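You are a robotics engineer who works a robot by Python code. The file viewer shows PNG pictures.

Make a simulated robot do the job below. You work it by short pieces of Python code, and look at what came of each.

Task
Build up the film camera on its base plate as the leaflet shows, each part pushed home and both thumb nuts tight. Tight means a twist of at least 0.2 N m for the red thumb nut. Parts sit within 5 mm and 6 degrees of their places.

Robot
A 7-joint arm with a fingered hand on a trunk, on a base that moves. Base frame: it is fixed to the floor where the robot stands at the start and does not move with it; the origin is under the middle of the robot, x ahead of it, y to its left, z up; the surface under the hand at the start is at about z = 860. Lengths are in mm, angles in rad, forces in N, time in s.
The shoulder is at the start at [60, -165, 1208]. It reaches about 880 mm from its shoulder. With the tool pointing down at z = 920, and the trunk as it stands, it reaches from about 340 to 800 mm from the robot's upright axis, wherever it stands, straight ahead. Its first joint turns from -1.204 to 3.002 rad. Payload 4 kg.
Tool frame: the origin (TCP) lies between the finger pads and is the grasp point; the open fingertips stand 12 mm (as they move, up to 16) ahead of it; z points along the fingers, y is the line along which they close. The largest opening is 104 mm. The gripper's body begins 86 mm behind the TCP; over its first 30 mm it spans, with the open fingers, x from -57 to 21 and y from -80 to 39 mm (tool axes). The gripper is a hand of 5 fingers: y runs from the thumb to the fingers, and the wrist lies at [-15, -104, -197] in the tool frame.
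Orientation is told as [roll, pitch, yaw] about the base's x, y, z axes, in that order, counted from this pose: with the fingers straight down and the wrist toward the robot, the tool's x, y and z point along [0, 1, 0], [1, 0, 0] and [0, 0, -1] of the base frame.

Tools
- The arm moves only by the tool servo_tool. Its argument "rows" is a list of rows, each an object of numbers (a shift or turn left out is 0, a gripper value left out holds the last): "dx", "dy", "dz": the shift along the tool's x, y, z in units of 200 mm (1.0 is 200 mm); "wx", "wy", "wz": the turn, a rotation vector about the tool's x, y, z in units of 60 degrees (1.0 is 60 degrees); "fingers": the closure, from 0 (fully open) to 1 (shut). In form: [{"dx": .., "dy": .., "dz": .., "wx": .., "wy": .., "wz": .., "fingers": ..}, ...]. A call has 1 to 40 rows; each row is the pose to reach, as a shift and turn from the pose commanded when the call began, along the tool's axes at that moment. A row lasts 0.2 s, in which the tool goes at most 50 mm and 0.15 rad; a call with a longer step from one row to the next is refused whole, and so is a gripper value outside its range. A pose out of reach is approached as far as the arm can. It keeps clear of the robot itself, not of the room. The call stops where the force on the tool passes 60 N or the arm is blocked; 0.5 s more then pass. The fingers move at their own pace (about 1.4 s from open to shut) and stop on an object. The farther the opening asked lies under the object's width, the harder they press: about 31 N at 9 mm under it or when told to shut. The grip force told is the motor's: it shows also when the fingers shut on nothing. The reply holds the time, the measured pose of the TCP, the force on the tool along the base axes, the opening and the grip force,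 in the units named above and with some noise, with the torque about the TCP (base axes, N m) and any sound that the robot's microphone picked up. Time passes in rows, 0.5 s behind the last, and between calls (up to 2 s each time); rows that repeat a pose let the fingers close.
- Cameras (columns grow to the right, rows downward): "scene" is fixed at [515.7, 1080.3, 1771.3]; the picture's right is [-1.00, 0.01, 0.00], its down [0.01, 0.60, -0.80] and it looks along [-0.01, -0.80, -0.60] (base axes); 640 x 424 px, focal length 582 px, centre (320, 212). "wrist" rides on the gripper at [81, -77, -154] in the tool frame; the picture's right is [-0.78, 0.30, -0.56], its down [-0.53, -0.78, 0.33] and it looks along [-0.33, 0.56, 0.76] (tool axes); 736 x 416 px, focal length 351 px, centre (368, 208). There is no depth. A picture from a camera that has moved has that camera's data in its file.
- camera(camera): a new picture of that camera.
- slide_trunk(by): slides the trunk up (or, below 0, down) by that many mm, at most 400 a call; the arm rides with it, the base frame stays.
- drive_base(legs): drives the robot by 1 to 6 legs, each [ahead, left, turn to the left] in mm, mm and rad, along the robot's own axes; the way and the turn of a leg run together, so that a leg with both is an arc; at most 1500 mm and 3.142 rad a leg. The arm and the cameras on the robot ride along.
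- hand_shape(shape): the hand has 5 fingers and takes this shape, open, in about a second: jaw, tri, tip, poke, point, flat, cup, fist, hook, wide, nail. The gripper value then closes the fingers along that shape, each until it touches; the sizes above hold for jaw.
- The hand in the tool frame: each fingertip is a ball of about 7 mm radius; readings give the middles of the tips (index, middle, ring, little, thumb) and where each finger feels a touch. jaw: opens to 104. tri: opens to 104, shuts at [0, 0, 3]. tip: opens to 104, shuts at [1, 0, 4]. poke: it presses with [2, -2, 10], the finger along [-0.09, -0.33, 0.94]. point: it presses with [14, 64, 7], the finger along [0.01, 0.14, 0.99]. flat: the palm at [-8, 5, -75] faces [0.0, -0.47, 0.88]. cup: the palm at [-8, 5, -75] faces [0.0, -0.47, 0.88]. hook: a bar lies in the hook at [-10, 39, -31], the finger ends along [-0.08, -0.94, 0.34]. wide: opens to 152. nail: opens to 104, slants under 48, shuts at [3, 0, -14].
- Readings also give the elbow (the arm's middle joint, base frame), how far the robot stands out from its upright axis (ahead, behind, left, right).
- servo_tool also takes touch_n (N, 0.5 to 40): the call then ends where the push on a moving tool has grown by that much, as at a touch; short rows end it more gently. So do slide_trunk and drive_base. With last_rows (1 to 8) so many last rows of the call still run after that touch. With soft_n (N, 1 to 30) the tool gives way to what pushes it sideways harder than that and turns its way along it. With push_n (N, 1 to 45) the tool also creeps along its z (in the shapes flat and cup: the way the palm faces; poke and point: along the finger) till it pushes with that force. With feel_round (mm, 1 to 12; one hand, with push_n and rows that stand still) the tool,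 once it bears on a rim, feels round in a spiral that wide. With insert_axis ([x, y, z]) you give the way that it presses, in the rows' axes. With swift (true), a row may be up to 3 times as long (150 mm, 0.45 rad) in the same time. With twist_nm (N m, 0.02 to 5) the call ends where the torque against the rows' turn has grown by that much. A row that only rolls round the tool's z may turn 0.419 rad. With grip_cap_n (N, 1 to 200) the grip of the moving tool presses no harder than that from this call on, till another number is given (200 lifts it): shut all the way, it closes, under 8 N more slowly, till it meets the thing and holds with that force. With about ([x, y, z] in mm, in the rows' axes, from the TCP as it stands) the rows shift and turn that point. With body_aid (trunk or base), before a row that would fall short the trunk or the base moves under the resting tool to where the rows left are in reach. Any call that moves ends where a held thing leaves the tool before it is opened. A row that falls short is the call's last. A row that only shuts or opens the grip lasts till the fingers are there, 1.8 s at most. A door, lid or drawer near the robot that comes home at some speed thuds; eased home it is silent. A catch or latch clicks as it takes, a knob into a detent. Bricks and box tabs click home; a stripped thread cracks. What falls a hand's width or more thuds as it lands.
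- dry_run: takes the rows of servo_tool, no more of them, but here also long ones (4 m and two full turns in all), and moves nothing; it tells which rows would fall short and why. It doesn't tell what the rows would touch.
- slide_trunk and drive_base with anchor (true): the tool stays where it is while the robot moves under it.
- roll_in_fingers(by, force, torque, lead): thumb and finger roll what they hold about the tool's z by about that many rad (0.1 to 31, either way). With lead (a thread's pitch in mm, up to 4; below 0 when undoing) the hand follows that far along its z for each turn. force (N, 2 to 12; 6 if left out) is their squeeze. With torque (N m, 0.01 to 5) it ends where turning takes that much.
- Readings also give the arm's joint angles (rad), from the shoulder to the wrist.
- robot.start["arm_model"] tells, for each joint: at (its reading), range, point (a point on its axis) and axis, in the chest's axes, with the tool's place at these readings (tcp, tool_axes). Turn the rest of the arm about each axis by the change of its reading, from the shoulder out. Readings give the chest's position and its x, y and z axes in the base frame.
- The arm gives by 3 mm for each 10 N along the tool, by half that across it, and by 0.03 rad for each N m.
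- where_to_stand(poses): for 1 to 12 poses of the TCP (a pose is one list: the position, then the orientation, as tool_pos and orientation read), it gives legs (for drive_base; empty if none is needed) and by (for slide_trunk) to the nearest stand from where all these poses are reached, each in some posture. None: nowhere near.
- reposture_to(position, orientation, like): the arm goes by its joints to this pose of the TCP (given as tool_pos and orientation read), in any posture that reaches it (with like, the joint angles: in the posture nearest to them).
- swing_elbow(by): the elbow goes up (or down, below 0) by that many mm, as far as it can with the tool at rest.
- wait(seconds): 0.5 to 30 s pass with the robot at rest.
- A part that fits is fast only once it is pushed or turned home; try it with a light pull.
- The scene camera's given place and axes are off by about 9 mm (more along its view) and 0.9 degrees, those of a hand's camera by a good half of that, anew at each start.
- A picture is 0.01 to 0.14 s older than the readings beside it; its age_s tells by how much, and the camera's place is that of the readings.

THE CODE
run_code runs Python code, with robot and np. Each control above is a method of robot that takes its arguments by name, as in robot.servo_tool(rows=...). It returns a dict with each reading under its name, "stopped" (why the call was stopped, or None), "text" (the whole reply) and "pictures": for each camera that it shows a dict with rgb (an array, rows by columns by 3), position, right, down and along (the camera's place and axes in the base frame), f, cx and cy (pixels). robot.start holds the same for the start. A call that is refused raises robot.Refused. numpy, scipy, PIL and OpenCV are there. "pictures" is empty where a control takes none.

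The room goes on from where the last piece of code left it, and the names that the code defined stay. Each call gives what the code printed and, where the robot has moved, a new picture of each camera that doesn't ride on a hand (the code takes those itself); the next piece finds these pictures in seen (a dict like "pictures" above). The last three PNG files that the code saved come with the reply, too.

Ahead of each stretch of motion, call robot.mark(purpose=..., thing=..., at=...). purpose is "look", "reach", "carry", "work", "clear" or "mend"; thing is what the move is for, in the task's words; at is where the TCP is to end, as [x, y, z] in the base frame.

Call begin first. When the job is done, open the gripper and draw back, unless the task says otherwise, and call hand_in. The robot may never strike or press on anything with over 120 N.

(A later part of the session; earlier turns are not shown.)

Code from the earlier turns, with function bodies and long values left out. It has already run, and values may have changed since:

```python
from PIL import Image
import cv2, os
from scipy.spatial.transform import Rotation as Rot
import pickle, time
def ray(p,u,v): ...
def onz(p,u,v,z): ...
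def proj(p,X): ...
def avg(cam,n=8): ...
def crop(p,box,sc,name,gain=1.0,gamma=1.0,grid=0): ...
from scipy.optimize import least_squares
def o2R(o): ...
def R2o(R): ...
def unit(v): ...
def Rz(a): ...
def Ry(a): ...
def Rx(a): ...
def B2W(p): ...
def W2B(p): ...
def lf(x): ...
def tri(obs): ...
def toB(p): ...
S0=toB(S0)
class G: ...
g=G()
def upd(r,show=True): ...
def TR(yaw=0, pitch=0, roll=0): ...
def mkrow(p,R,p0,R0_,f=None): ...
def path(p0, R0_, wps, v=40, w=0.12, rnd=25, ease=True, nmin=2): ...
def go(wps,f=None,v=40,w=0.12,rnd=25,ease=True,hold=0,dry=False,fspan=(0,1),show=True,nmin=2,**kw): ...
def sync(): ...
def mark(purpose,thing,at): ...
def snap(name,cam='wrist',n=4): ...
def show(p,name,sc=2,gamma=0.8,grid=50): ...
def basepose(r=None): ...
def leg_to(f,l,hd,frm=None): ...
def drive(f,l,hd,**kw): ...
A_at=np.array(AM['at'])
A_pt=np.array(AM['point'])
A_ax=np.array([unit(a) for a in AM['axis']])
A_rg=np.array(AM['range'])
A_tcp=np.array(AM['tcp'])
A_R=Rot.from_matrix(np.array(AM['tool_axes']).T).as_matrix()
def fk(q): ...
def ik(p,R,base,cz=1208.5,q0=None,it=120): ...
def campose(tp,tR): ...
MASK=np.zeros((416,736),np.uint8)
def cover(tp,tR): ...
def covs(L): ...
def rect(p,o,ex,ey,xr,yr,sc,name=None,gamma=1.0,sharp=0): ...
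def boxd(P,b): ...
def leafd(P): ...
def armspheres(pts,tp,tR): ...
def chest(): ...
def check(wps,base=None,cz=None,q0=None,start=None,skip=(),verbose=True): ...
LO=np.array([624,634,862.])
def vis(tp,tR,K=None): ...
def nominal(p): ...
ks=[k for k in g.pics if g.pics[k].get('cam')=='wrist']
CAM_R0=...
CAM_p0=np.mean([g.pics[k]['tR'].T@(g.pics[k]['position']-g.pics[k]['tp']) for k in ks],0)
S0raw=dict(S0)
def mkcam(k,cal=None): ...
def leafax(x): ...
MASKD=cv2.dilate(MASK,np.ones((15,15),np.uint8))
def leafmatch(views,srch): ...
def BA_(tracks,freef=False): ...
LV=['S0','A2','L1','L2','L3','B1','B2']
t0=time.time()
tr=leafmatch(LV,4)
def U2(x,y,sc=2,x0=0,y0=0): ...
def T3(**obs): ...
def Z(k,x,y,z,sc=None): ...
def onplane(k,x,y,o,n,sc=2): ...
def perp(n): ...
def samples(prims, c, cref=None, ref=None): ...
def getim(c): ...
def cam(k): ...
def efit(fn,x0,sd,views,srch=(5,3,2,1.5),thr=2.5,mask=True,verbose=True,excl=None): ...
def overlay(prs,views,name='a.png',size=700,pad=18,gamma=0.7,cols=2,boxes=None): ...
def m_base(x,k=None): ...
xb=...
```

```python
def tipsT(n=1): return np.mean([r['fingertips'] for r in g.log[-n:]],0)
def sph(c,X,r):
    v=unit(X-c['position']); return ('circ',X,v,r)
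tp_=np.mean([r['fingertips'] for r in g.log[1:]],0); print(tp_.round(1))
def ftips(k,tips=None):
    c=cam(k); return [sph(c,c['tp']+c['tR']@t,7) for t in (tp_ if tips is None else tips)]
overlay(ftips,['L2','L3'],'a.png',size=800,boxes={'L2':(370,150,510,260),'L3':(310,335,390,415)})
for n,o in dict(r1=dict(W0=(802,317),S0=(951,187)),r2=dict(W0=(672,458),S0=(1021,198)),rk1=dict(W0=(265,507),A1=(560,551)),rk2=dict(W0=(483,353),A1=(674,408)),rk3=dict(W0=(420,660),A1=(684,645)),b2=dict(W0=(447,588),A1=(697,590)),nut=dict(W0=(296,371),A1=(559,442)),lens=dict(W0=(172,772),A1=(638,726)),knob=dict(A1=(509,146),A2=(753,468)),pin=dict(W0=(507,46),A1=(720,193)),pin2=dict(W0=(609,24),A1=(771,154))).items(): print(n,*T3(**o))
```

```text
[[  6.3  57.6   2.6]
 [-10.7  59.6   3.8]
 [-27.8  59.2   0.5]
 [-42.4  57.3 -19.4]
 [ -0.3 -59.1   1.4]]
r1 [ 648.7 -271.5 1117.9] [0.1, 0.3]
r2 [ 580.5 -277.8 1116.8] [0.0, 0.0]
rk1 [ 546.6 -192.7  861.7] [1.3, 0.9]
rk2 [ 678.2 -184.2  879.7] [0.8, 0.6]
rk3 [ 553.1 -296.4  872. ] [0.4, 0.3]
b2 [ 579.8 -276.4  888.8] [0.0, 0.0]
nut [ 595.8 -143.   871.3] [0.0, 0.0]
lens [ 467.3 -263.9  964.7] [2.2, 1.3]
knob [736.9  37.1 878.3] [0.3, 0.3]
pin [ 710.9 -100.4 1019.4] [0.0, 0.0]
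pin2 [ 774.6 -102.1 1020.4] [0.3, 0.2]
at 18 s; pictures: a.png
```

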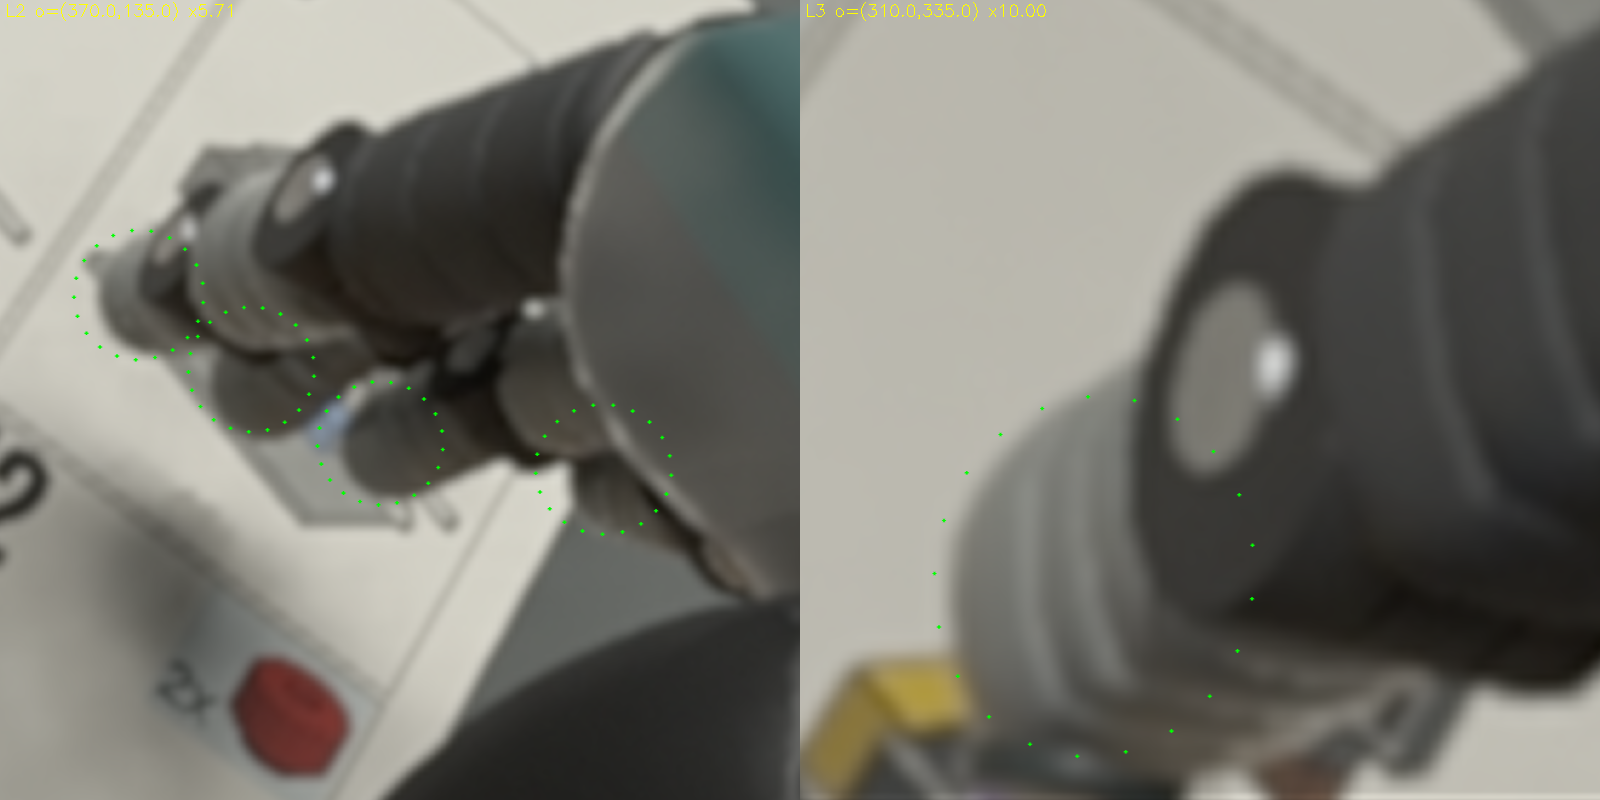

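```python
c=cam('L2'); g.ftobs=[(t,proj(c,c['tp']+c['tR']@t)+d) for t,d in zip(tp_[[0,1,2,4]],[(3,0),(3,2),(3,.4),(2,.5)])]
import inspect
def BA2(tracks,freef=False,ftsd=1.6):
    views=sorted({k for _,t in tracks for k in t if g.pics[k].get('cam')=='wrist'}|{k for t in g.pts.values() for k in t if g.pics[k].get('cam')=='wrist'})
    allv=sorted({k for _,t in tracks for k in t}|{k for t in g.pts.values() for k in t})
    def unpack(x): return dict(cam=x[:6],sc=x[6:12],f=x[18],sf=x[19],view={k:x[20+6*i:26+6*i] for i,k in enumerate(views)}),x[12:18]
    ob={k:(np.array([i for i,(_,t) in enumerate(tracks) if k in t],int),np.array([t[k] for _,t in tracks if k in t])) for k in allv}
    def fun(x,det=False):
        cal,lf_=unpack(x); o,ex,ey=leafax(lf_); n=np.cross(ex,ey); cams={k:mkcam(k,cal) for k in allv}
        acc=np.zeros((len(tracks),3));wt=np.zeros(len(tracks))
        for k,(ix,U) in ob.items():
            if len(ix)==0: continue
            c=cams[k]; d=c['along']+np.outer((U[:,0]-c['cx'])/c['f'],c['right'])+np.outer((U[:,1]-c['cy'])/c['f'],c['down']); t=((o-c['position'])@n)/(d@n)
            w=(c['f']/t)**2; acc[ix]+=(c['position']+d*t[:,None])*w[:,None]; wt[ix]+=w
        X=acc/wt[:,None]; rs=[];dd={}
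        for k,(ix,U) in ob.items():
            if len(ix): e=proj(cams[k],X[ix])-U; rs.append(e.ravel()/0.4); dd[k]=(len(ix),float(np.sqrt((e**2).mean()).round(2)))
        for nme,t in g.pts.items():
            A=np.zeros((3,3));b=np.zeros(3)
            for k,(u,v) in t.items():
                c=cams[k];d=ray(c,u,v);M=(np.eye(3)-np.outer(d,d))*(1 if c.get('cam')=='wrist' else 0.1);A+=M;b+=M@c['position']
            Xp=np.linalg.solve(A,b); e=np.array([proj(cams[k],Xp)-t[k] for k in t]); rs.append(e.ravel()/0.6); dd[nme]=(Xp.round(1).tolist(),float(np.abs(e).max().round(1)))
        c=cams['L2']; rs+= [(proj(c,c['tp']+c['tR']@t)-u)/ftsd for t,u in g.ftobs]
        rs.append(x[:6]/[4,4,4,.008,.008,.008]); rs.append(x[6:12]/[9,9,12,.015,.015,.015]); rs.append([(x[18]-351.2)/(3 if freef else .05),(x[19]-582.5)/(4 if freef else .05)])
        rs.append((x[20:].reshape(-1,6)/[.5,.5,.5,.0012,.0012,.0012]).ravel()); rs.append((lf_-g.leaf)/[20,20,20,.1,.1,.1])
        return dd if det else np.concatenate(rs)
    x0=np.r_[g.cal['cam'],g.cal['sc'],g.leaf,g.cal['f'],g.cal['sf'],np.concatenate([g.cal['view'].get(k,np.zeros(6)) for k in views])]
    r=least_squares(fun,x0,loss='soft_l1',f_scale=2,x_scale='jac',max_nfev=25); g.cal,g.leaf=unpack(r.x)
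    sd=np.sqrt(np.diag(np.linalg.inv(r.jac.T@r.jac)))
    print('cam',r.x[:3].round(2),np.degrees(r.x[3:6]).round(2),'sd',sd[:3].round(2),np.degrees(sd[3:6]).round(2),'\nscene',r.x[6:9].round(1),np.degrees(r.x[9:12]).round(2),'f',r.x[18:20].round(1),'leaf',g.leaf.round(2))
    return fun(r.x,True)
def addpt(n,**obs): g.pts[n]={k:np.array(U2(*u) if g.pics[k].get('cam')=='wrist' else U2(*u,3)) for k,u in obs.items()}
addpt('r1',W0=(802,317),S0=(951,187));addpt('r2',W0=(672,458),S0=(1021,198));addpt('nut',W0=(296,371),A1=(559,442));addpt('pin',W0=(507,46),A1=(720,193));addpt('pin2',W0=(609,24),A1=(771,154))
addpt('knob',A1=(509,146),A2=(753,468),S0=(733,544));addpt('nut1',A1=(205,31),A2=(486,379),S0=(770,667));addpt('pf',B1=(668,626),B2=(606,258))
tr=leafmatch(LV,3); print(BA2(tr))
xb=efit(m_base,xb,[3,3,3,1,2,2,2,2,2,1,3,3,3,3,2,2,0,1],['B1','B2','A2','S0'])
def m_rods(x,k=None):
    return [('cyl' if k=='W0' else 'sil',[x[0],x[1],890],[x[2],x[3],1116],x[8]),('cyl' if k=='W0' else 'sil',[x[4],x[5],890],[x[6],x[7],1116],x[8])]
xr=efit(m_rods,[649,-271,649,-271,580,-277,580,-277,6],[4]*8+[1],['W0','A1','S0'],mask=False,srch=(3,2,1.5))
overlay(lambda k:m_rods(xr,k),['W0','A1','S0'],cols=3,size=600)
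```

```text
cam [4.89 0.15 5.05] [-0.24 -0.3   0.14] sd [0.56 0.4  0.79] [0.06 0.09 0.07] 
scene [-6.7 -2.5 11.1] [-0.53  0.15 -0.76] f [351.2 582.5] leaf [ 6.1158e+02  6.3402e+02  8.6899e+02 -0.0000e+00  1.0000e-02 -0.0000e+00]
{'A2': (68, 0.11), 'B1': (123, 0.06), 'B2': (148, 0.08), 'L1': (122, 0.08), 'L2': (135, 0.08), 'L3': (146, 0.08), 'S0': (299, 0.18), 'r1': ([648.1, -270.7, 1118.0], 0.3), 'r2': ([579.9, -276.9, 1117.0], 0.0), 'nut': ([595.4, -142.2, 871.1], 0.0), 'pin': ([710.6, -99.5, 1019.2], 0.1), 'pin2': ([774.3, -101.3, 1020.1], 0.2), 'knob': ([736.0, 37.8, 878.6], 0.2), 'nut1': ([623.7, 183.1, 875.6], 0.1), 'pf': ([497.3, 356.0, 941.3], 0.4)}
fit [497.63, 325.39, 930.1, -0.11, 91.95, 120.46, 30.11, 14.49, 59.85, 7.68, 142.01, -109.29, 170.29, -57.84, 30.11, 100.34, 10.0, 3.89] 
 +- [0.1, 0.12, 0.16, 0.06, 0.16, 0.2, 0.27, 0.33, 0.44, 0.18, 0.28, 0.17, 0.32, 0.35, 0.34, 0.42, 0.0, 0.19] {'B1': 217, 'B2': 333, 'A2': 142, 'S0': 307} rms 0.48
fit [648.39, -270.28, 650.7, -272.37, 579.24, -276.03, 580.08, -276.65, 7.11] 
 +- [0.82, 0.44, 0.47, 0.29, 0.67, 0.37, 0.35, 0.25, 0.11] {'W0': 162, 'A1': 99, 'S0': 106} rms 0.61
at 18 s; pictures: a.png
```

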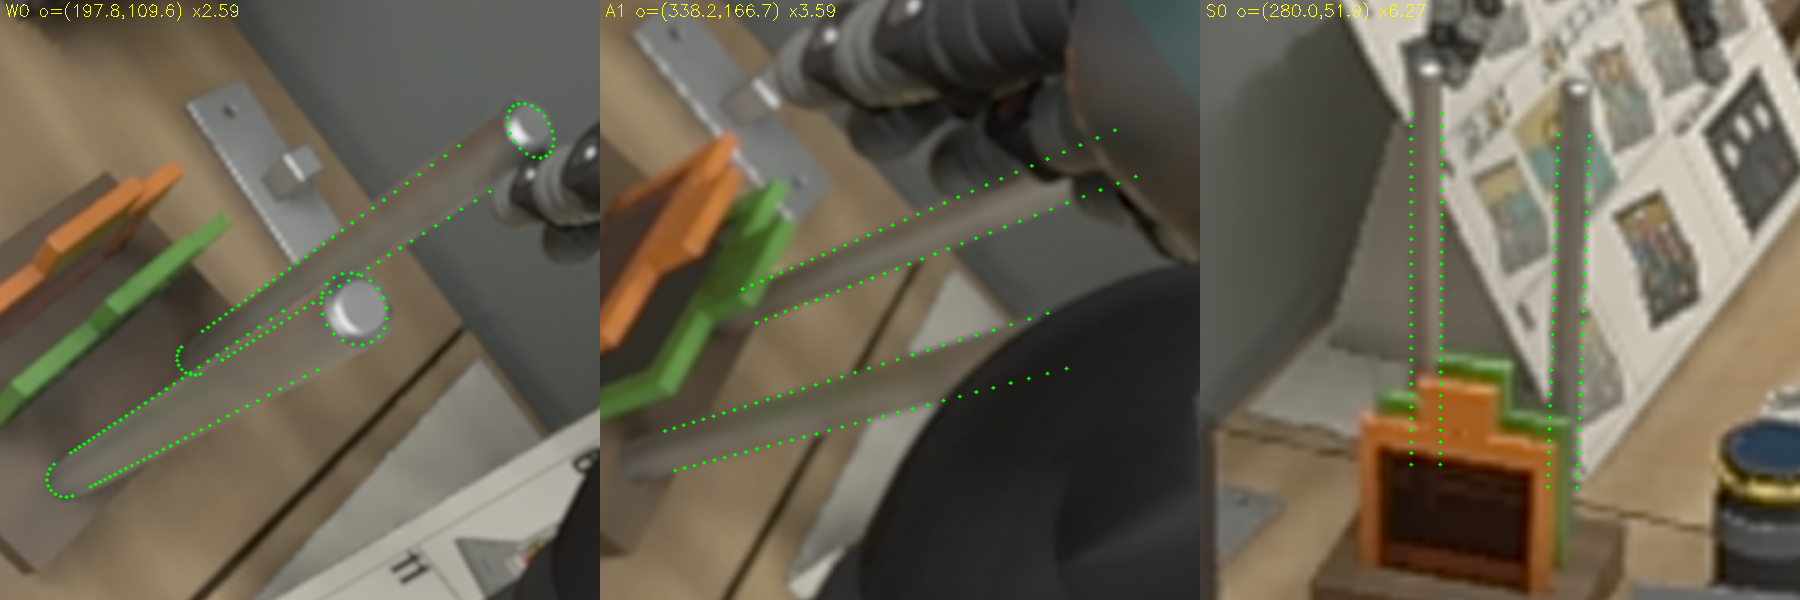

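```python
def toolray(k,x,y,sc=2):
    c=cam(k); d=c['tR'].T@ray(c,*U2(x,y,sc)); o=c['tR'].T@(c['position']-c['tp']); return o,d
def ontool(k,x,y,ax,val,sc=2):
    o,d=toolray(k,x,y,sc); return (o+d*(val-o[ax])/d[ax]).round(1)
for n,(x,y,xx) in dict(dip=(806,355,14),pip=(851,338,16),mcp=(965,330,15),thip=(708,748,10),thmid=(820,690,0),thbase=(1050,580,0)).items(): print(n,ontool('L1',x,y,0,xx))
print('lens',T3(A1=(638,726),S0=(1117,374)),T3(W0=(172,772),S0=(1117,374)))
print('orange tab',T3(W0=(432,405),A1=(688,512)),T3(W0=(501,360),A1=(745,455)))
print('green tab',T3(W0=(482,450),A1=(732,512)),T3(W0=(560,392),A1=(780,465)))
print('leaflet2',Z('W0',580,703,866),Z('A1',886,765,866))
print('bat',Z('S0',1180,497,860),T3(A1=(497,782),S0=(1186,396)),T3(A1=(407,815),S0=(1160,421)))
crop(g.pics['W0'],(100,140,380,350),6,'a.png',gamma=0.7,grid=20)
crop(g.pics['A1'],(150,140,430,416),6,'b.png',gamma=0.7,grid=20)
```

```text
dip [ 14.   50.  -16.3]
pip [ 16.   41.6 -39.6]
mcp [ 15.   23.1 -76.6]
thip [ 10.  -54.  -21.4]
thmid [  0.  -39.2 -38.4]
thbase [  0.  -24.  -86.9]
lens (array([ 469.1, -263.8,  960.7]), [0.1, 0.3]) (array([ 466.2, -263.8,  961.7]), [0.8, 1.3])
orange tab (array([ 588.9, -214.5,  961.8]), [17.5, 12.3]) (array([ 619.3, -215.5,  989.3]), [9.4, 6.6])
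green tab (array([ 602.9, -238.6,  959.3]), [7.1, 5.0]) (array([ 636.2, -238.9,  983.6]), [7.4, 5.3])
leaflet2 [ 599.3 -371.3  866. ] [ 596.4 -489.   866. ]
bat [ 387.4 -230.1  860. ] (array([ 409. , -219.1,  976.7]), [2.8, 6.9]) (array([ 386.3, -201.1,  959.9]), [3.1, 7.3])
at 18 s; pictures: a.png, b.png
```

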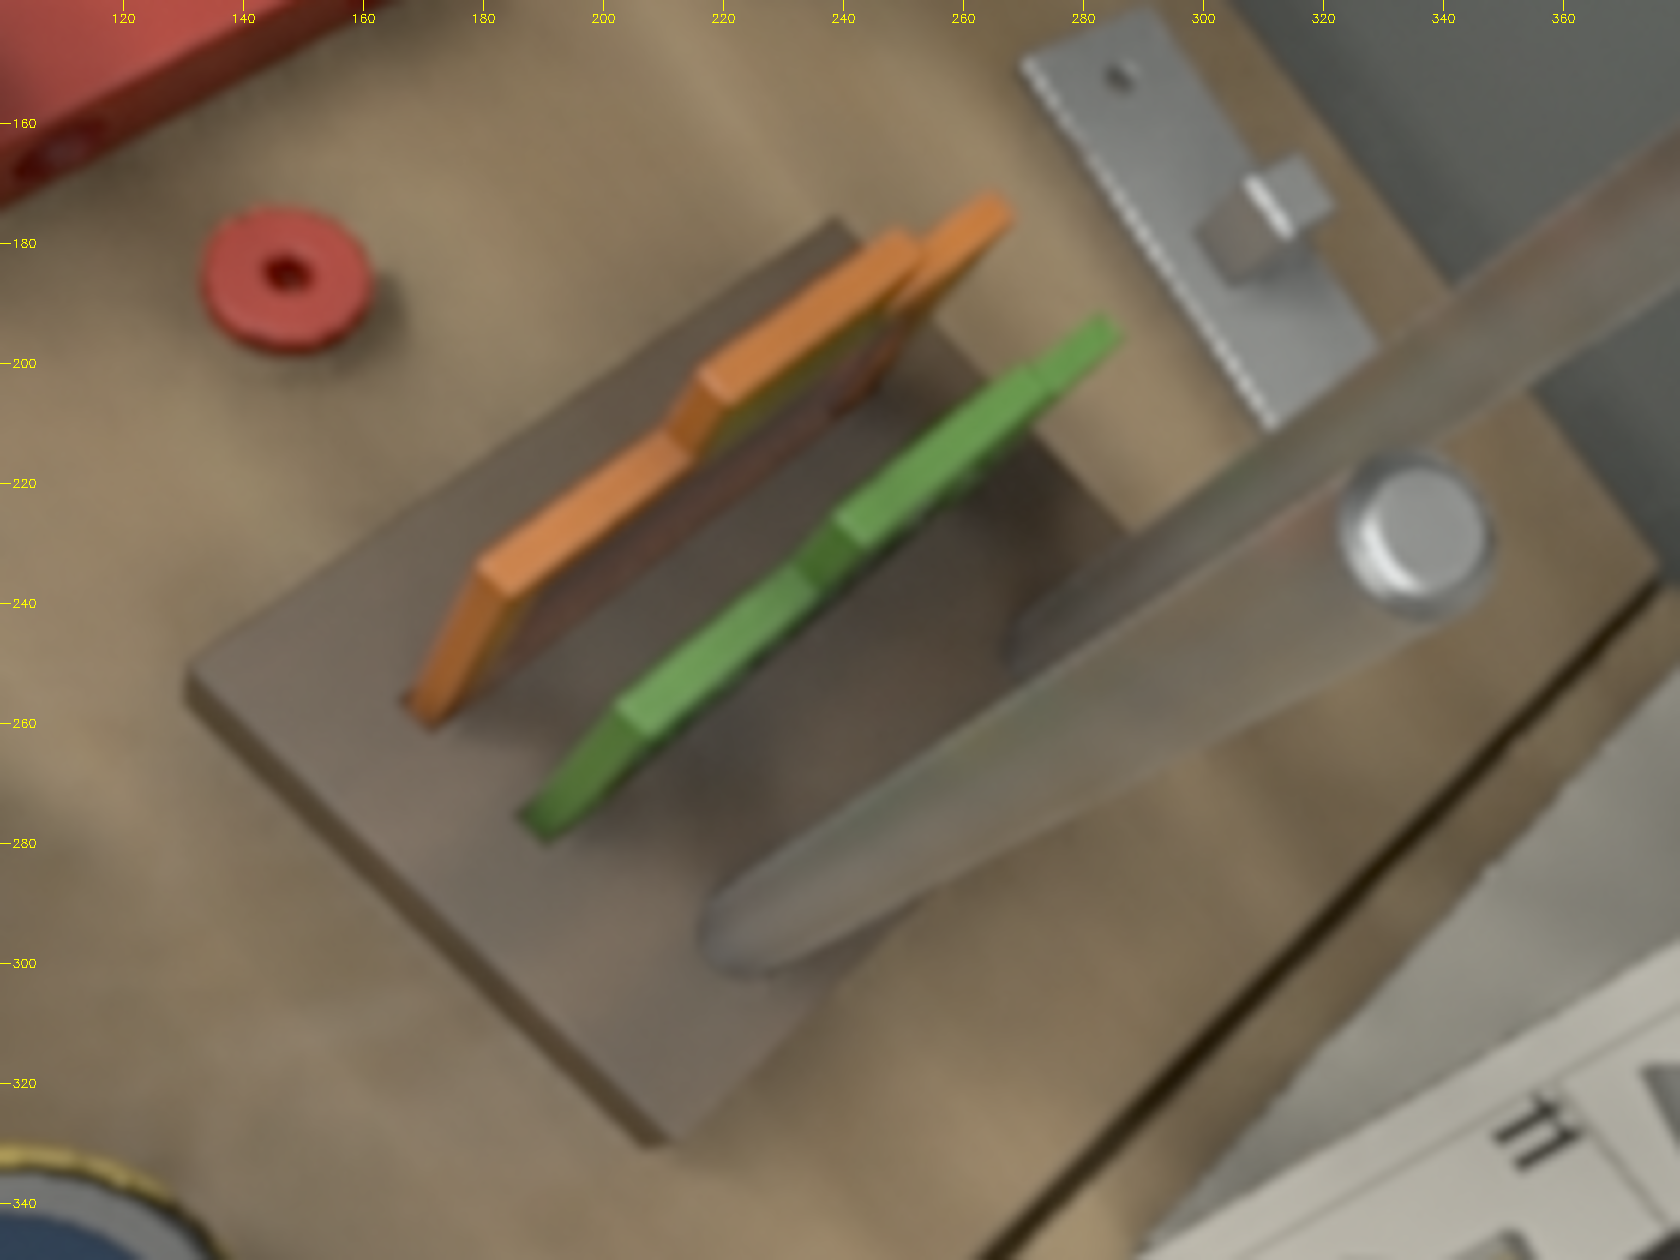

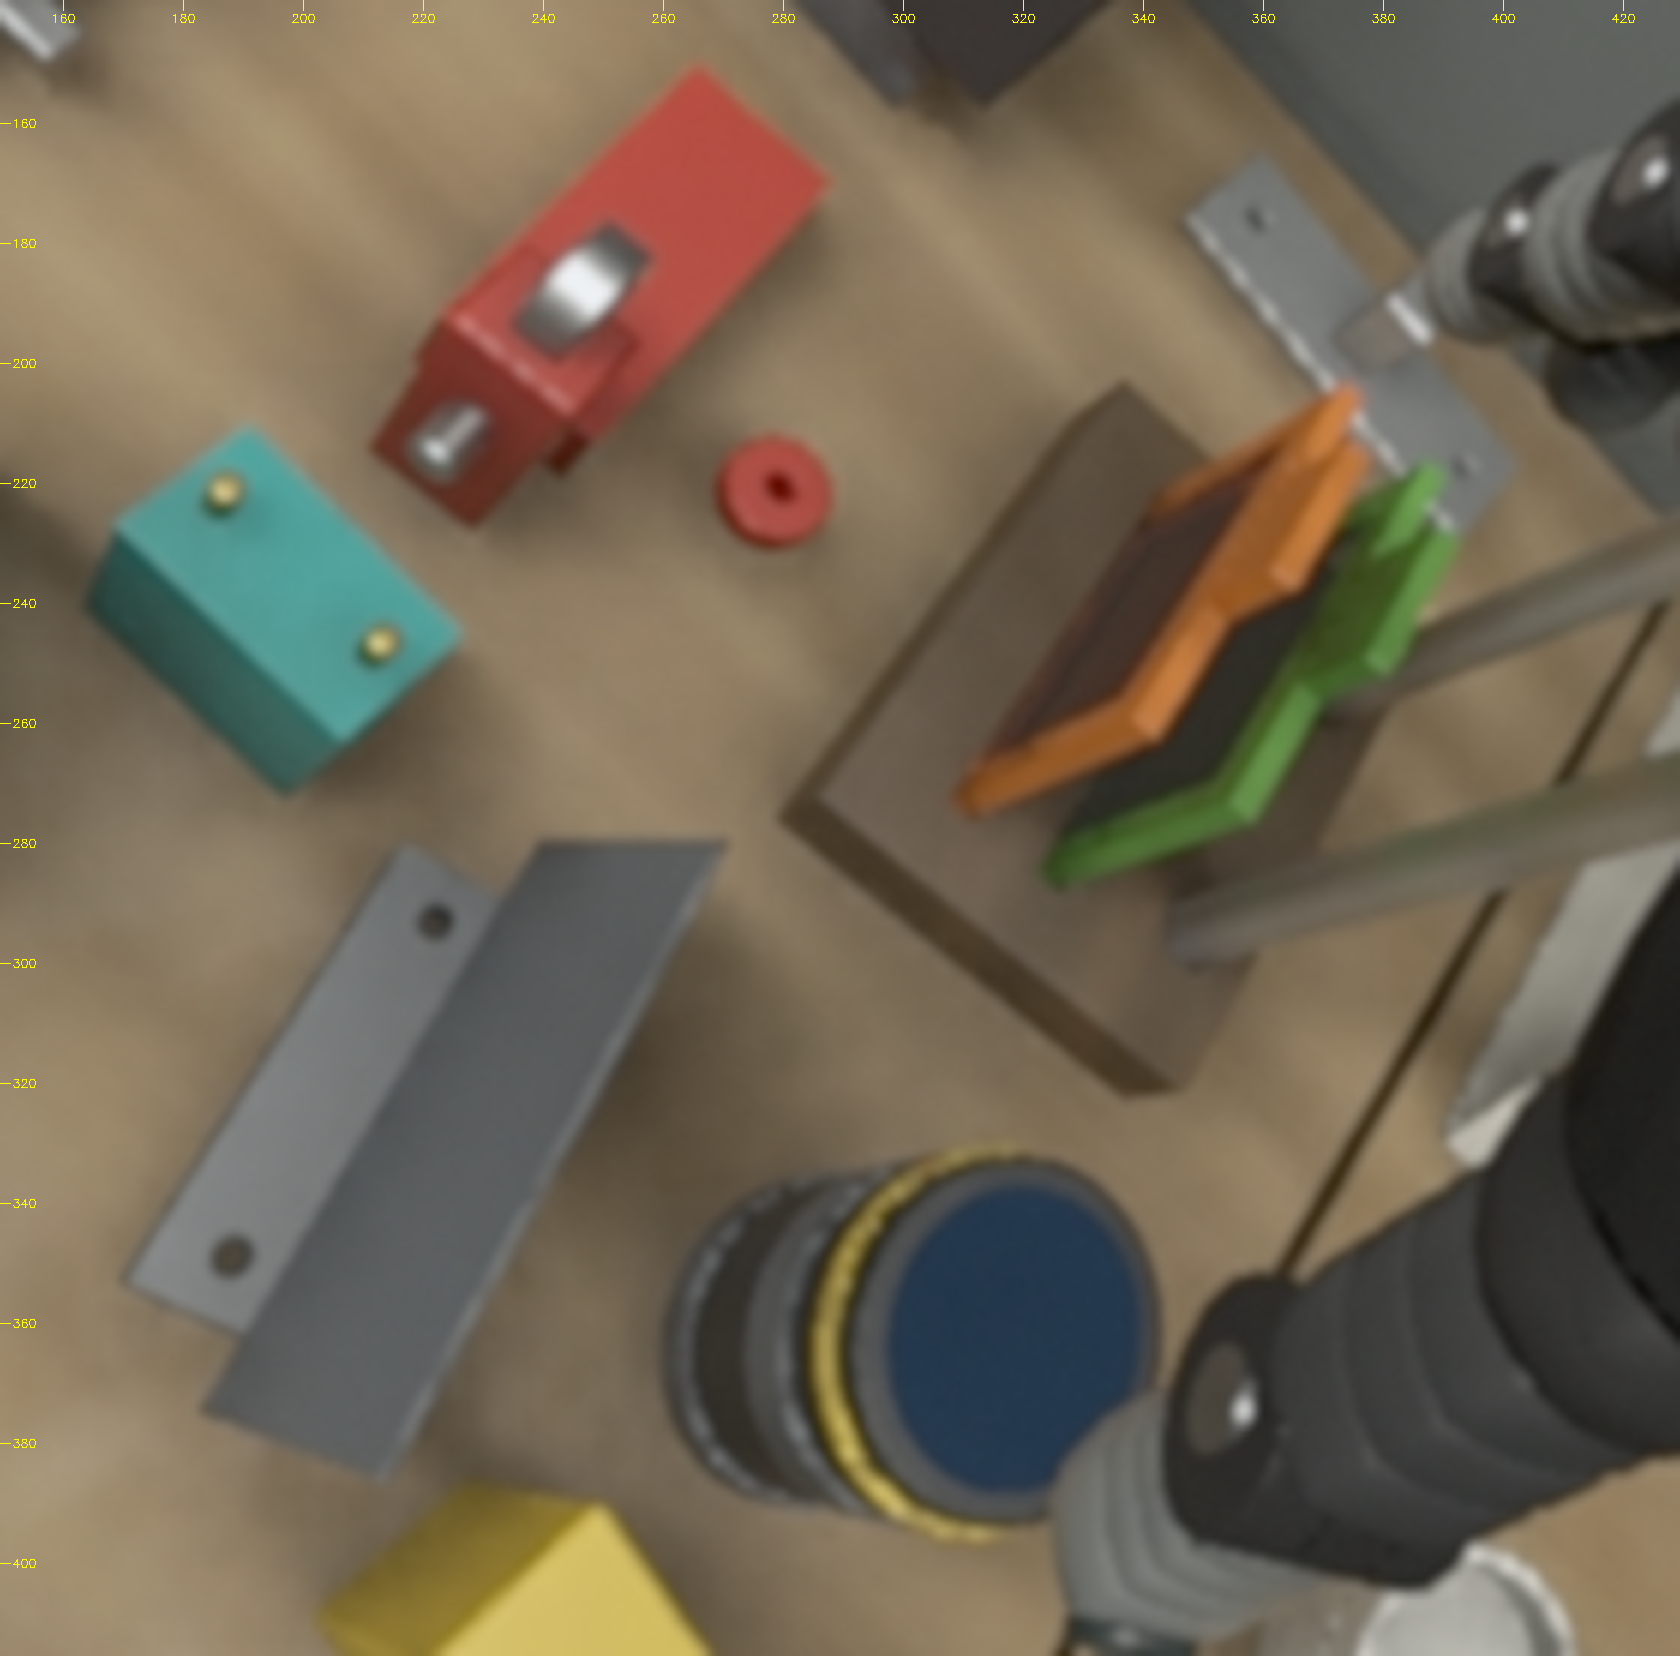

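```python
def TC(**obs):
    # obs: view=(x,y,sc,x0,y0) from crops
    L=[(mkcam(k),*U2(*o)) for k,o in obs.items()]
    A=np.zeros((3,3));b=np.zeros(3)
    for c,u,v in L:
        d=ray(c,u,v);M=(np.eye(3)-np.outer(d,d))*(1 if c.get('cam')=='wrist' else 0.1);A+=M;b+=M@c['position']
    X=np.linalg.solve(A,b); return X.round(1),[float(np.linalg.norm(proj(c,X)-[u,v]).round(1)) for c,u,v in L]
w0=(6,100,140);a1=(6,150,140)
print('or tab',TC(W0=(715,385,*w0),A1=(1288,580,*a1)),TC(W0=(908,238,*w0),A1=(1360,452,*a1)),'sh',TC(W0=(494,580,*w0),A1=(1147,732,*a1)))
print('gr tab',TC(W0=(847,528,*w0),A1=(1380,663,*a1)),TC(W0=(1033,375,*w0),A1=(1445,538,*a1)),'sh',TC(W0=(632,720,*w0),A1=(1242,812,*a1)))
print('rack',TC(W0=(193,670,*w0),A1=(818,795,*a1)),TC(W0=(680,1138,*w0),A1=(1180,1090,*a1)),TC(W0=(836,216,*w0),A1=(1125,382,*a1)))
LO=g.leaf[:3].copy()
OBS=dict(table=([346,-1500,0],[830,1500,860]),wall=([808,-1500,0],[900,1500,2500]),
 body=([375,-80,860],[470,110,995]),matte=([690,-125,860],[795,-20,1022]),rod1=([641,-279,860],[657,-262,1118]),rod2=([572,-285,860],[588,-268,1118]),rack=([545,-300,860],[690,-180,890]),filt=([570,-248,860],[662,-210,980]),
 lens=([440,-292,860],[496,-236,962]),bat=([370,-285,860],[420,-225,935]),flag=([390,-220,860],[510,-150,915]),block=([451,325,860],[544,446,941]),plate=([426,216,860],[569,496,872]),
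 can=([390,690,860],[470,780,1000]),mon=([395,530,860],[470,630,935]),ant1=([364,354,860],[380,370,921]),leaf2=([595,-800,860],[800,-368,1130]),cups=([380,-600,860],[580,-350,905]),
 red=([545,-120,860],[655,-65,935]),teal=([490,-125,860],[530,-65,920]),handle=([555,-15,860],[695,95,885]),ant2=([618,130,860],[636,148,921]),blue=([495,530,860],[545,630,915]))
def handspheres(tp,tR,f=0):
    S=[]
    def seg(a,b,r,n=3):
        for t in np.linspace(0,1,n): S.append((*(tp+tR@(np.array(a,float)+(np.array(b,float)-a)*t)),r))
    for x,dz in((6,0),(-11,0),(-28,-3),(-43,-19)):
        tip=np.array([x,59-52*f,3+dz]);pip=np.array([x,42-17*f,-38+dz]);mcp=np.array([x,23,-77+dz/2]);seg(tip,pip,8,5);seg(pip,mcp,10,4);seg(mcp,[x*.8,-25,-125],17,4)
    tip=np.array([0,-60+52*f,2]);mid=np.array([0,-48+20*f,-38]);seg(tip,mid,9,5);seg(mid,[0,-35,-90],16,4)
    return np.array(S)
def check(wps,base=None,cz=None,q0=None,start=None,skip=(),verbose=True,f=0,held=None,nshow=4):
    if isinstance(wps,tuple): wps=[wps]
    b=basepose() if base is None else base; cz=chest()[2] if cz is None else cz
    p0,R_=(g.cp,g.cR) if start is None else start
    poses,_,_=path(np.array(p0,float),R_,wps,25,0.08); q=g.q.copy() if q0 is None else np.array(q0); best={}; emax=0; mm=(9,0)
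    for it,(tp,tR) in enumerate(poses):
        q,e,pts=ik(tp,tR,b,cz,q,40); emax=max(emax,e); m=np.minimum(q-A_rg[:,0],A_rg[:,1]-q); mm=min(mm,(round(float(m.min()),2),int(m.argmin())+1))
        grp=dict(arm=armspheres(pts,tp,tR),hand=handspheres(tp,tR,f))
        if held is not None: h=np.array(held,float); grp['held']=np.c_[h[:,:3]@tR.T+tp,h[:,3]]
        for gn,S in grp.items():
            for k,bx in list(OBS.items())+[('leaflet',None)]:
                if k in skip or (gn,k) in skip: continue
                d=(leafd(S[:,:3]) if bx is None else boxd(S[:,:3],bx))-S[:,3]; i=d.argmin()
                if (gn,k) not in best or d[i]<best[gn,k][0]: best[gn,k]=(round(d[i]),int(i),round(it/len(poses),2))
    if verbose:
        print('ik err %.3f margin'%emax,mm,'q',q.round(2),'elbow',pts[3].round())
        for gn in grp: print('   ',gn,[(k[1],)+v for v,k in sorted([(v,k) for k,v in best.items() if k[0]==gn])[:nshow]])
    return q
def side(h,tilt=0):
    z=np.array([np.cos(np.radians(h)),np.sin(np.radians(h)),0]);x=np.array([0,0,1.]); return np.array([x,np.cross(z,x),z]).T@Ry(-tilt)
Rp=side(42); P2=np.array([579.7,-276.4,1012])
wA=[([490,130,1110],TR(50,15)),([440,-150,1130],Rot.from_matrix([TR(50,15),Rp,Rp]).mean().as_matrix()),(P2-Rp[:,2]*100+[0,0,50],Rp),(P2-Rp[:,2]*50,Rp)]
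q=check(wA,f=.4); q=check((P2,Rp),start=wA[-1],q0=q,f=.4,skip=('rod2',))
go(wA+[(P2,Rp)],dry=True)
```

```text
or tab (array([ 592.5, -215.9,  991.1]), [0.2, 0.1]) (array([ 627.1, -212.4,  990.2]), [0.6, 0.4]) sh (array([ 563.3, -218.5,  966.3]), [0.4, 0.3])
gr tab (array([ 594.5, -240.2,  990.5]), [0.2, 0.1]) (array([ 630. , -237.6,  987.8]), [0.9, 0.6]) sh (array([ 565.7, -243.1,  965.5]), [0.1, 0.0])
rack (array([ 544.9, -193.1,  882.7]), [0.5, 0.3]) (array([ 553.4, -296.4,  882.5]), [0.1, 0.1]) (array([ 673. , -182.8,  886.7]), [0.2, 0.2])
ik err 0.335 margin (0.02, 2) q [ 2.29  2.55 -2.36  2.05 -0.49 -0.02  2.96] elbow [  13. -389. 1013.]
    arm [('lens', 30, 22, 0.97), ('cups', 47, 16, 0.97), ('bat', 48, 16, 0.97), ('body', 77, 22, 0.0)]
    hand [('leaf2', 32, 0, 0.95), ('lens', 36, 57, 0.97), ('rod2', 43, 0, 0.97), ('cups', 47, 48, 0.97)]
ik err 0.018 margin (0.02, 2) q [ 2.39  2.48 -2.49  2.04 -0.52 -0.16  2.98] elbow [  49. -393. 1002.]
    arm [('lens', 3, 22, 0.75), ('bat', 15, 16, 0.75), ('cups', 34, 16, 0.75), ('table', 75, 16, 0.25)]
    hand [('filt', 26, 52, 0.75), ('rod1', 33, 0, 0.75), ('leaf2', 33, 40, 0.25), ('lens', 35, 59, 0.75)]
28 rows: would fall short: row 10, 11, 12, 13, 14, 15, 16, 17, 18, 19, 20, 21, 22 (row 10: joint 4 at its end (1 is at the shoulder); short by 9.0 mm and 0.052 rad; another posture of the arm reaches the last pose; with body_aid the robot looks for a place from which the rows are in reach)
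fingertips at the last pose, as now bent (base frame): [[453.0, -532.0, 1019.0], [454.0, -533.0, 1002.0], [450.0, -534.0, 985.0], [432.0, -538.0, 970.0], [413.0, -422.0, 1013.0]]
at 18 s; pictures: scene
```

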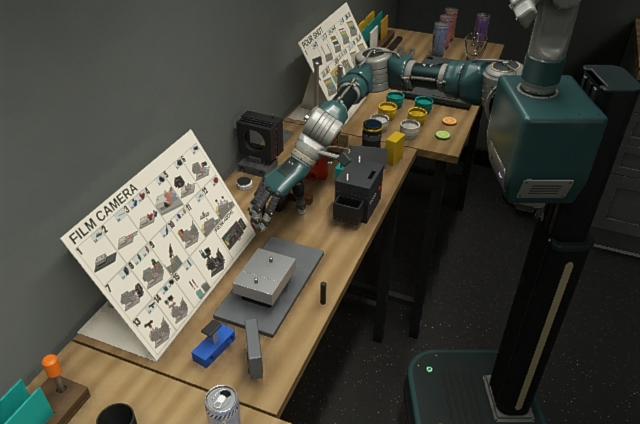

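```python
OBS['filt']=([562,-248,860],[662,-208,992])
def fkfast(q):
    R=np.eye(3);t=np.zeros(3);pts=np.empty((7,3));axs=np.empty((7,3))
    for i in range(7):
        pts[i]=R@A_pt[i]+t; axs[i]=R@A_ax[i]; a=q[i]-A_at[i]
        Ri=np.eye(3)+np.sin(a)*A_K[i]+(1-np.cos(a))*A_K2[i]; t=R@(A_pt[i]-Ri@A_pt[i])+t; R=R@Ri
    return R@A_tcp+t,R@A_R,pts,axs
A_K=[np.array([[0,-a[2],a[1]],[a[2],0,-a[0]],[-a[1],a[0],0]]) for a in A_ax];A_K2=[k@k for k in A_K]; fk=fkfast
def ikc(p,R,base,cz,q0,it=60,zup=0.3):
    # IK with joint centring and a high elbow in the null space
    Rb=Rz(base[2]); pc=Rb.T@(np.array(p,float)-[base[0],base[1],cz]); Rc=Rb.T@R; q=np.array(q0,float)
    for k in range(it):
        tp,tR,pts,axs=fk(q); e=np.r_[(pc-tp)/300,cv2.Rodrigues(Rc@tR.T)[0].ravel()]
        J=np.r_[np.cross(axs,tp-pts).T/300,axs.T]; Ji=J.T@np.linalg.inv(J@J.T+1e-3*np.eye(6))
        lo=q-A_rg[:,0];hi=A_rg[:,1]-q; gr=np.exp(-lo/.3)-np.exp(-hi/.3); ge=np.zeros(7); ge[:3]=np.cross(axs[:3],pts[3]-pts[:3])[:,2]/300*np.clip((20-pts[3,2])/100,-1,1)*zup
        dq=Ji@e+(np.eye(7)-Ji@J)@(gr+ge)*(0.3 if k<it-8 else 0); dq*=min(1,0.25/(np.abs(dq).max()+1e-9)); q=np.clip(q+dq,A_rg[:,0]+.02,A_rg[:,1]-.02)
    return q,np.linalg.norm(e),pts@Rb.T+[base[0],base[1],cz]
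def armclear(pts,tp,tR,skip=()):
    S=armspheres(pts,tp,tR); return min([((boxd(S[:,:3],b)-S[:,3]).min(),k) for k,b in OBS.items() if k not in skip]+[((leafd(S[:,:3])-S[:,3]).min(),'leaflet')])
QS=[np.array([.9,1.5,-.8,1.75,1.5,-1.,0.]),np.array([1.5,1.5,-1.5,1.7,0.,-.5,2.]),np.array([1.0,.8,-1.,1.6,.5,-1.,1.])]
def standscore(poses,b,cz,q0s=QS[1:2]):
    out=[]
    for tp,tR in poses:
        best=None
        for q0 in q0s:
            q,e,pts=ikc(tp,tR,b,cz,q0); m=np.minimum(q-A_rg[:,0],A_rg[:,1]-q).min()-10*e; cl=armclear(pts,np.array(tp,float),tR)
            if best is None or m>best[0]: best=(m,cl,q)
        out.append(best)
    return out
P1=np.array([649.2,-271,1012]); res=[]
t0=time.time()
for h in (48,60):
  Rp=side(h); poses=[(P2-Rp[:,2]*60,Rp),(P1,Rp),([528,298,916],TR(0,10)),([468,200,916],TR(0,10))]
  for bf in(-80,0):
    for bl in(0,100):
      for hd in(-25,-10,5):
        for cz in(1215,1320):
            o=standscore(poses,[bf,bl,hd],cz); res.append((round(min(a[0] for a in o),2),h,bf,bl,hd,cz,[round(a[0],2) for a in o],[(round(a[1][0]),a[1][1]) for a in o],o[0][2].round(2).tolist()))
for r in sorted(res)[::-1][:14]: print(str(r).replace('np.float64',''))
print(time.time()-t0)
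```

```text
((0.44), 60, -80, 100, 5, 1215, [(0.67), (0.61), (0.44), (0.62)], [(32, 'cups'), (2, 'leaf2'), (48, 'block'), (36, 'body')], [0.84, 1.35, -1.37, 1.12, 0.75, 0.78, 2.33])
((0.16), 60, 0, 100, -10, 1215, [(0.72), (0.77), (0.16), (0.42)], [(32, 'cups'), (2, 'leaf2'), (48, 'block'), (36, 'body')], [1.05, 1.24, -1.56, 1.31, 0.69, 0.7, 2.29])
((0.15), 60, 0, 100, -10, 1320, [(0.67), (0.66), (0.15), (0.4)], [(32, 'cups'), (2, 'leaf2'), (48, 'block'), (36, 'body')], [0.65, 1.01, -1.14, 1.0, 0.44, 0.83, 2.33])
((0.12), 60, -80, 100, -10, 1215, [(0.63), (0.53), (0.12), (0.43)], [(32, 'cups'), (2, 'leaf2'), (48, 'block'), (36, 'body')], [1.25, 1.0, -1.79, 0.99, 0.75, 0.76, 2.37])
((0.12), 48, -80, 100, -10, 1215, [(0.93), (0.9), (0.12), (0.43)], [(43, 'cups'), (4, 'lens'), (48, 'block'), (36, 'body')], [0.82, 1.09, -1.14, 1.31, 0.79, 0.38, 2.07])
((-0.79), 60, -80, 100, -10, 1320, [(0.52), (-0.79), (0.07), (0.38)], [(32, 'cups'), (2, 'leaf2'), (48, 'block'), (36, 'body')], [0.88, 0.74, -1.28, 0.55, 0.34, 0.94, 2.47])
((-2.39), 60, 0, 100, -25, 1320, [(0.68), (0.31), (-2.39), (0.21)], [(32, 'cups'), (2, 'leaf2'), (48, 'block'), (36, 'body')], [1.03, 0.69, -1.66, 0.81, 0.58, 0.88, 2.32])
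((-2.39), 48, 0, 100, -25, 1320, [(0.89), (0.77), (-2.39), (0.21)], [(43, 'cups'), (4, 'lens'), (48, 'block'), (36, 'body')], [0.73, 0.79, -1.18, 1.15, 0.53, 0.52, 2.12])
((-2.63), 60, 0, 100, -25, 1215, [(0.68), (0.66), (-2.63), (0.18)], [(32, 'cups'), (2, 'leaf2'), (48, 'block'), (36, 'body')], [1.33, 0.86, -1.89, 1.16, 0.76, 0.73, 2.3])
((-2.63), 48, 0, 100, -25, 1215, [(1.01), (1.03), (-2.63), (0.18)], [(43, 'cups'), (4, 'lens'), (48, 'block'), (36, 'body')], [0.99, 0.98, -1.37, 1.44, 0.84, 0.36, 1.99])
((-3.43), 60, 0, 0, -10, 1215, [(0.9), (1.03), (-3.43), (0.15)], [(32, 'cups'), (2, 'leaf2'), (48, 'block'), (36, 'body')], [0.63, 1.2, -1.03, 1.62, 0.72, 0.39, 2.06])
((-4.88), 60, -80, 100, -25, 1215, [(0.53), (-0.51), (-4.88), (0.15)], [(32, 'cups'), (2, 'leaf2'), (43, 'body'), (36, 'body')], [1.33, 0.58, -1.92, 0.74, 0.73, 0.82, 2.47])
((-4.88), 48, -80, 100, -25, 1215, [(0.94), (0.59), (-4.88), (0.15)], [(43, 'cups'), (4, 'lens'), (43, 'body'), (36, 'body')], [1.2, 0.75, -1.61, 1.13, 0.91, 0.44, 2.06])
((-5.54), 60, -80, 0, -10, 1215, [(0.92), (0.89), (-5.54), (0.15)], [(32, 'cups'), (2, 'leaf2'), (39, 'body'), (36, 'body')], [1.06, 1.03, -1.49, 1.34, 0.83, 0.46, 2.09])
9.379242420196533
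at 18 s; pictures: none, as the robot has not moved
```

```python
del OBS['leaf2']
for i,(f0,z1) in enumerate([(595,900),(617,950),(645,1000),(673,1060),(706,1130)]): OBS['leaf2_%d'%i]=([f0,-800,860],[800,-368,z1])
def after_drive(p,R,b1,b0=None):
    b0=basepose() if b0 is None else b0; Q=Rz(b1[2]-b0[2]); return Q@(np.array(p,float)-[b0[0],b0[1],0])+[b1[0],b1[1],0],Q@R
Rp=side(60); ST=np.array([-45,110,3.])
w1=[([500,225,1090],TR(62,15,0)),([490,150,1130],TR(62,25,25))]
q1=check(w1); s2=after_drive(*w1[-1],ST); print(s2[0].round(),np.degrees(R2o(s2[1])).round())
Rm=Rot.from_matrix([s2[1],Rp,Rp]).mean().as_matrix()
wA=[([520,-180,1175],Rm),(P2-Rp[:,2]*110+[0,0,70],Rp),(P2-Rp[:,2]*55,Rp)]
q=check(wA,base=ST,start=s2,q0=q1,f=.4); q=check((P2,Rp),base=ST,start=wA[-1],q0=q,f=.4,skip=('rod2',))
ROD=[(x,0,0,7.5) for x in np.linspace(-140,100,13)]
Ri=TR(0,10); Rm2=Rot.from_matrix([Rp,Ri]).mean().as_matrix()
wB=[(P2+[0,0,45],Rp),(P2+[-25,-10,150],Rp),([520,-100,1170],Rm2),([528,130,1090],Ri),([528,205,1000],Ri),([528,205,916],Ri)]
q=check(wB,base=ST,start=(P2,Rp),q0=q,f=.9,held=ROD,skip=('rod2','rack'),nshow=5)
q=check(([528,298,916],Ri),base=ST,start=wB[-1],q0=q,f=.9)
```

```text
ik err 0.000 margin (0.49, 4) q [ 1.41  1.12 -1.25  2.    1.89 -0.63  0.1 ] elbow [ 383. -337. 1183.]
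    arm [('body', 82, 22, 0.0), ('rod2', 83, 6, 0.0), ('filt', 140, 6, 0.0), ('lens', 140, 6, 0.0)]
    hand [('block', 38, 0, 0.0), ('body', 70, 52, 0.15), ('leaflet', 82, 39, 0.0), ('plate', 86, 52, 0.0)]
[ 467.   89. 1130.] [ 25. -25.  42.]
ik err 0.000 margin (0.02, 5) q [ 0.02  1.09  0.01  1.23  2.84 -0.66 -0.2 ] elbow [  61. -346. 1046.]
    arm [('cups', 32, 16, 0.96), ('lens', 72, 22, 0.96), ('table', 75, 16, 0.96), ('rod2', 88, 22, 0.52)]
    hand [('rod2', 4, 26, 0.59), ('leaf2_1', 37, 39, 0.96), ('cups', 47, 48, 0.96), ('lens', 47, 52, 0.96)]
ik err 0.000 margin (0.03, 5) q [ 0.12  1.06 -0.12  1.31  2.83 -0.53 -0.21] elbow [  78. -340. 1040.]
    arm [('lens', 28, 22, 0.75), ('cups', 30, 16, 0.75), ('bat', 64, 16, 0.75), ('table', 75, 16, 0.75)]
    hand [('filt', 17, 52, 0.75), ('rod1', 22, 0, 0.75), ('leaf2_1', 36, 39, 0.0), ('lens', 40, 57, 0.25)]
ik err 0.795 margin (0.02, 1) q [-1.13  2.55  0.97  1.92  0.73 -1.19  2.08] elbow [ 299. -209. 1317.]
    arm [('lens', 34, 22, 0.0), ('cups', 41, 16, 0.0), ('body', 41, 22, 0.97), ('bat', 70, 16, 0.0), ('table', 86, 16, 0.0)]
    hand [('filt', 27, 26, 0.0), ('plate', 32, 52, 0.97), ('rod1', 41, 0, 0.0), ('table', 43, 52, 0.97), ('leaf2_1', 50, 44, 0.0)]
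    held [('block', 13, 12, 0.97), ('table', 16, 0, 0.0), ('filt', 21, 0, 0.0), ('handle', 34, 0, 0.97), ('plate', 36, 8, 0.97)]
ik err 1.183 margin (0.02, 1) q [-1.13  2.55  1.06  1.88  0.78 -1.31  2.16] elbow [ 299. -208. 1318.]
    arm [('block', 48, 22, 0.83), ('body', 50, 22, 0.0), ('plate', 105, 22, 0.17), ('ant1', 110, 22, 0.83)]
    hand [('block', 12, 57, 0.83), ('plate', 31, 52, 0.83), ('table', 43, 52, 0.83), ('body', 62, 50, 0.0)]
at 18 s; pictures: none, as the robot has not moved
```

```python
def family(p,R,base,cz,q0,n=40,step=.12):
    out=[]
    for sg in(-1,1):
        q,e,pts=ik(p,R,base,cz,q0); prev=None; L=[]
        for i in range(n):
            tp,tR,pp,axs=fk(q); J=np.r_[np.cross(axs,tp-pp).T/300,axs.T]; v=np.linalg.svd(J)[2][-1]
            v=v*(sg*np.sign(v[2]) if prev is None else np.sign(v@prev)); prev=v
            q2,e,pts=ik(p,R,base,cz,q+step*v,30); m=np.minimum(q2-A_rg[:,0],A_rg[:,1]-q2).min()
            if e>1e-3 or m<0.04: break
            q=q2; L.append((q,pts,m))
        out=out+L if sg>0 else L[::-1]
    return out
def pfam(p,R,base,cz,q0,every=4,**kw):
    for q,pts,m in family(p,R,base,cz,q0,**kw)[::every]: c=armclear(pts,np.array(p,float),R); print('  ',q.round(2),'elbow',pts[3].round(),'m %.2f'%m,'clr',round(c[0]),c[1])
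for h in(60,):
    print('pick',h); pfam(P2,side(h),ST,1215,[0.12,1.06,-0.12,1.31,2.7,-0.53,-0.21]); print(' other'); pfam(P2,side(h),ST,1215,[0.84,1.35,-1.37,1.12,0.75,0.78,2.33])
print('insert'); pfam([528,250,916],TR(0,10),ST,1215,[1.3,.6,-1.5,1.7,.8,-1.4,1.2])
```

```text
pick 60
   [ 0.12  1.03 -0.12  1.29  2.82 -0.55 -0.23] elbow [  79. -335. 1045.] m 0.04 clr 28 lens
   [ 0.12  0.87  0.11  1.29  2.37 -0.64  0.04] elbow [  83. -306. 1003.] m 0.49 clr 28 lens
   [ 0.17  0.71  0.31  1.29  2.03 -0.78  0.2 ] elbow [  97. -270.  969.] m 0.83 clr 28 lens
   [ 0.27  0.53  0.52  1.29  1.72 -0.97  0.28] elbow [ 125. -223.  944.] m 0.93 clr 28 lens
   [ 0.41  0.36  0.76  1.29  1.43 -1.19  0.28] elbow [ 166. -174.  935.] m 0.77 clr 28 lens
   [ 0.58  0.23  1.    1.29  1.16 -1.41  0.22] elbow [ 214. -132.  948.] m 0.60 clr 14 bat
   [ 0.76  0.14  1.26  1.29  0.89 -1.6   0.1 ] elbow [ 261. -102.  980.] m 0.41 clr 11 bat
   [ 0.96  0.11  1.51  1.29  0.61 -1.74 -0.05] elbow [ 301.  -88. 1025.] m 0.27 clr 12 body
   [ 1.15  0.12  1.76  1.29  0.31 -1.83 -0.24] elbow [ 330.  -90. 1077.] m 0.18 clr 26 body
   [ 1.33  0.17  1.99  1.29 -0.   -1.86 -0.44] elbow [ 346. -107. 1130.] m 0.15 clr 28 lens
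   [ 1.5   0.27  2.22  1.29 -0.31 -1.83 -0.65] elbow [ 349. -136. 1181.] m 0.18 clr 28 lens
 other
   [ 1.69  1.25 -2.51  1.29  1.28  0.88  2.01] elbow [ 158. -359. 1215.] m 0.05 clr 28 lens
   [ 1.45  1.32 -2.15  1.29  1.12  0.79  2.06] elbow [ 139. -366. 1194.] m 0.42 clr 28 lens
   [ 1.18  1.34 -1.79  1.29  0.99  0.72  2.11] elbow [ 126. -368. 1176.] m 0.78 clr 28 lens
   [ 0.9   1.35 -1.43  1.29  0.86  0.67  2.18] elbow [ 116. -369. 1160.] m 0.82 clr 28 lens
   [ 0.57  1.32 -0.99  1.29  0.66  0.61  2.29] elbow [ 103. -368. 1137.] m 0.72 clr 28 lens
   [ 0.35  1.26 -0.66  1.29  0.43  0.56  2.42] elbow [  94. -363. 1113.] m 0.58 clr 28 lens
   [ 0.21  1.17 -0.39  1.29  0.13  0.53  2.61] elbow [  85. -355. 1085.] m 0.39 clr 28 lens
   [ 0.14  1.07 -0.18  1.29 -0.21  0.54  2.84] elbow [  80. -341. 1055.] m 0.16 clr 28 lens
insert
   [ 2.   -0.18 -2.49  1.64  1.   -0.86  2.26] elbow [ 327.   42. 1340.] m 0.07 clr 80 block
   [ 1.82  0.01 -2.25  1.64  0.87 -1.08  2.07] elbow [ 354.  -16. 1288.] m 0.32 clr 80 block
   [ 1.61  0.14 -1.99  1.64  0.71 -1.27  1.87] elbow [ 363.  -57. 1221.] m 0.54 clr 80 block
   [ 1.38  0.2  -1.71  1.64  0.54 -1.42  1.66] elbow [ 355.  -78. 1149.] m 0.59 clr 73 body
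   [ 1.09  0.19 -1.36  1.64  0.29 -1.54  1.38] elbow [ 325.  -77. 1063.] m 0.46 clr 16 body
   [ 0.87  0.12 -1.1   1.64  0.08 -1.59  1.14] elbow [ 288.  -55. 1003.] m 0.42 clr 0 body
   [ 0.67 -0.02 -0.85  1.64 -0.15 -1.58  0.89] elbow [243. -15. 958.] m 0.39 clr 13 body
   [ 0.5  -0.2  -0.63  1.64 -0.37 -1.51  0.64] elbow [193.  39. 933.] m 0.20 clr 36 body
at 18 s; pictures: none, as the robot has not moved
```

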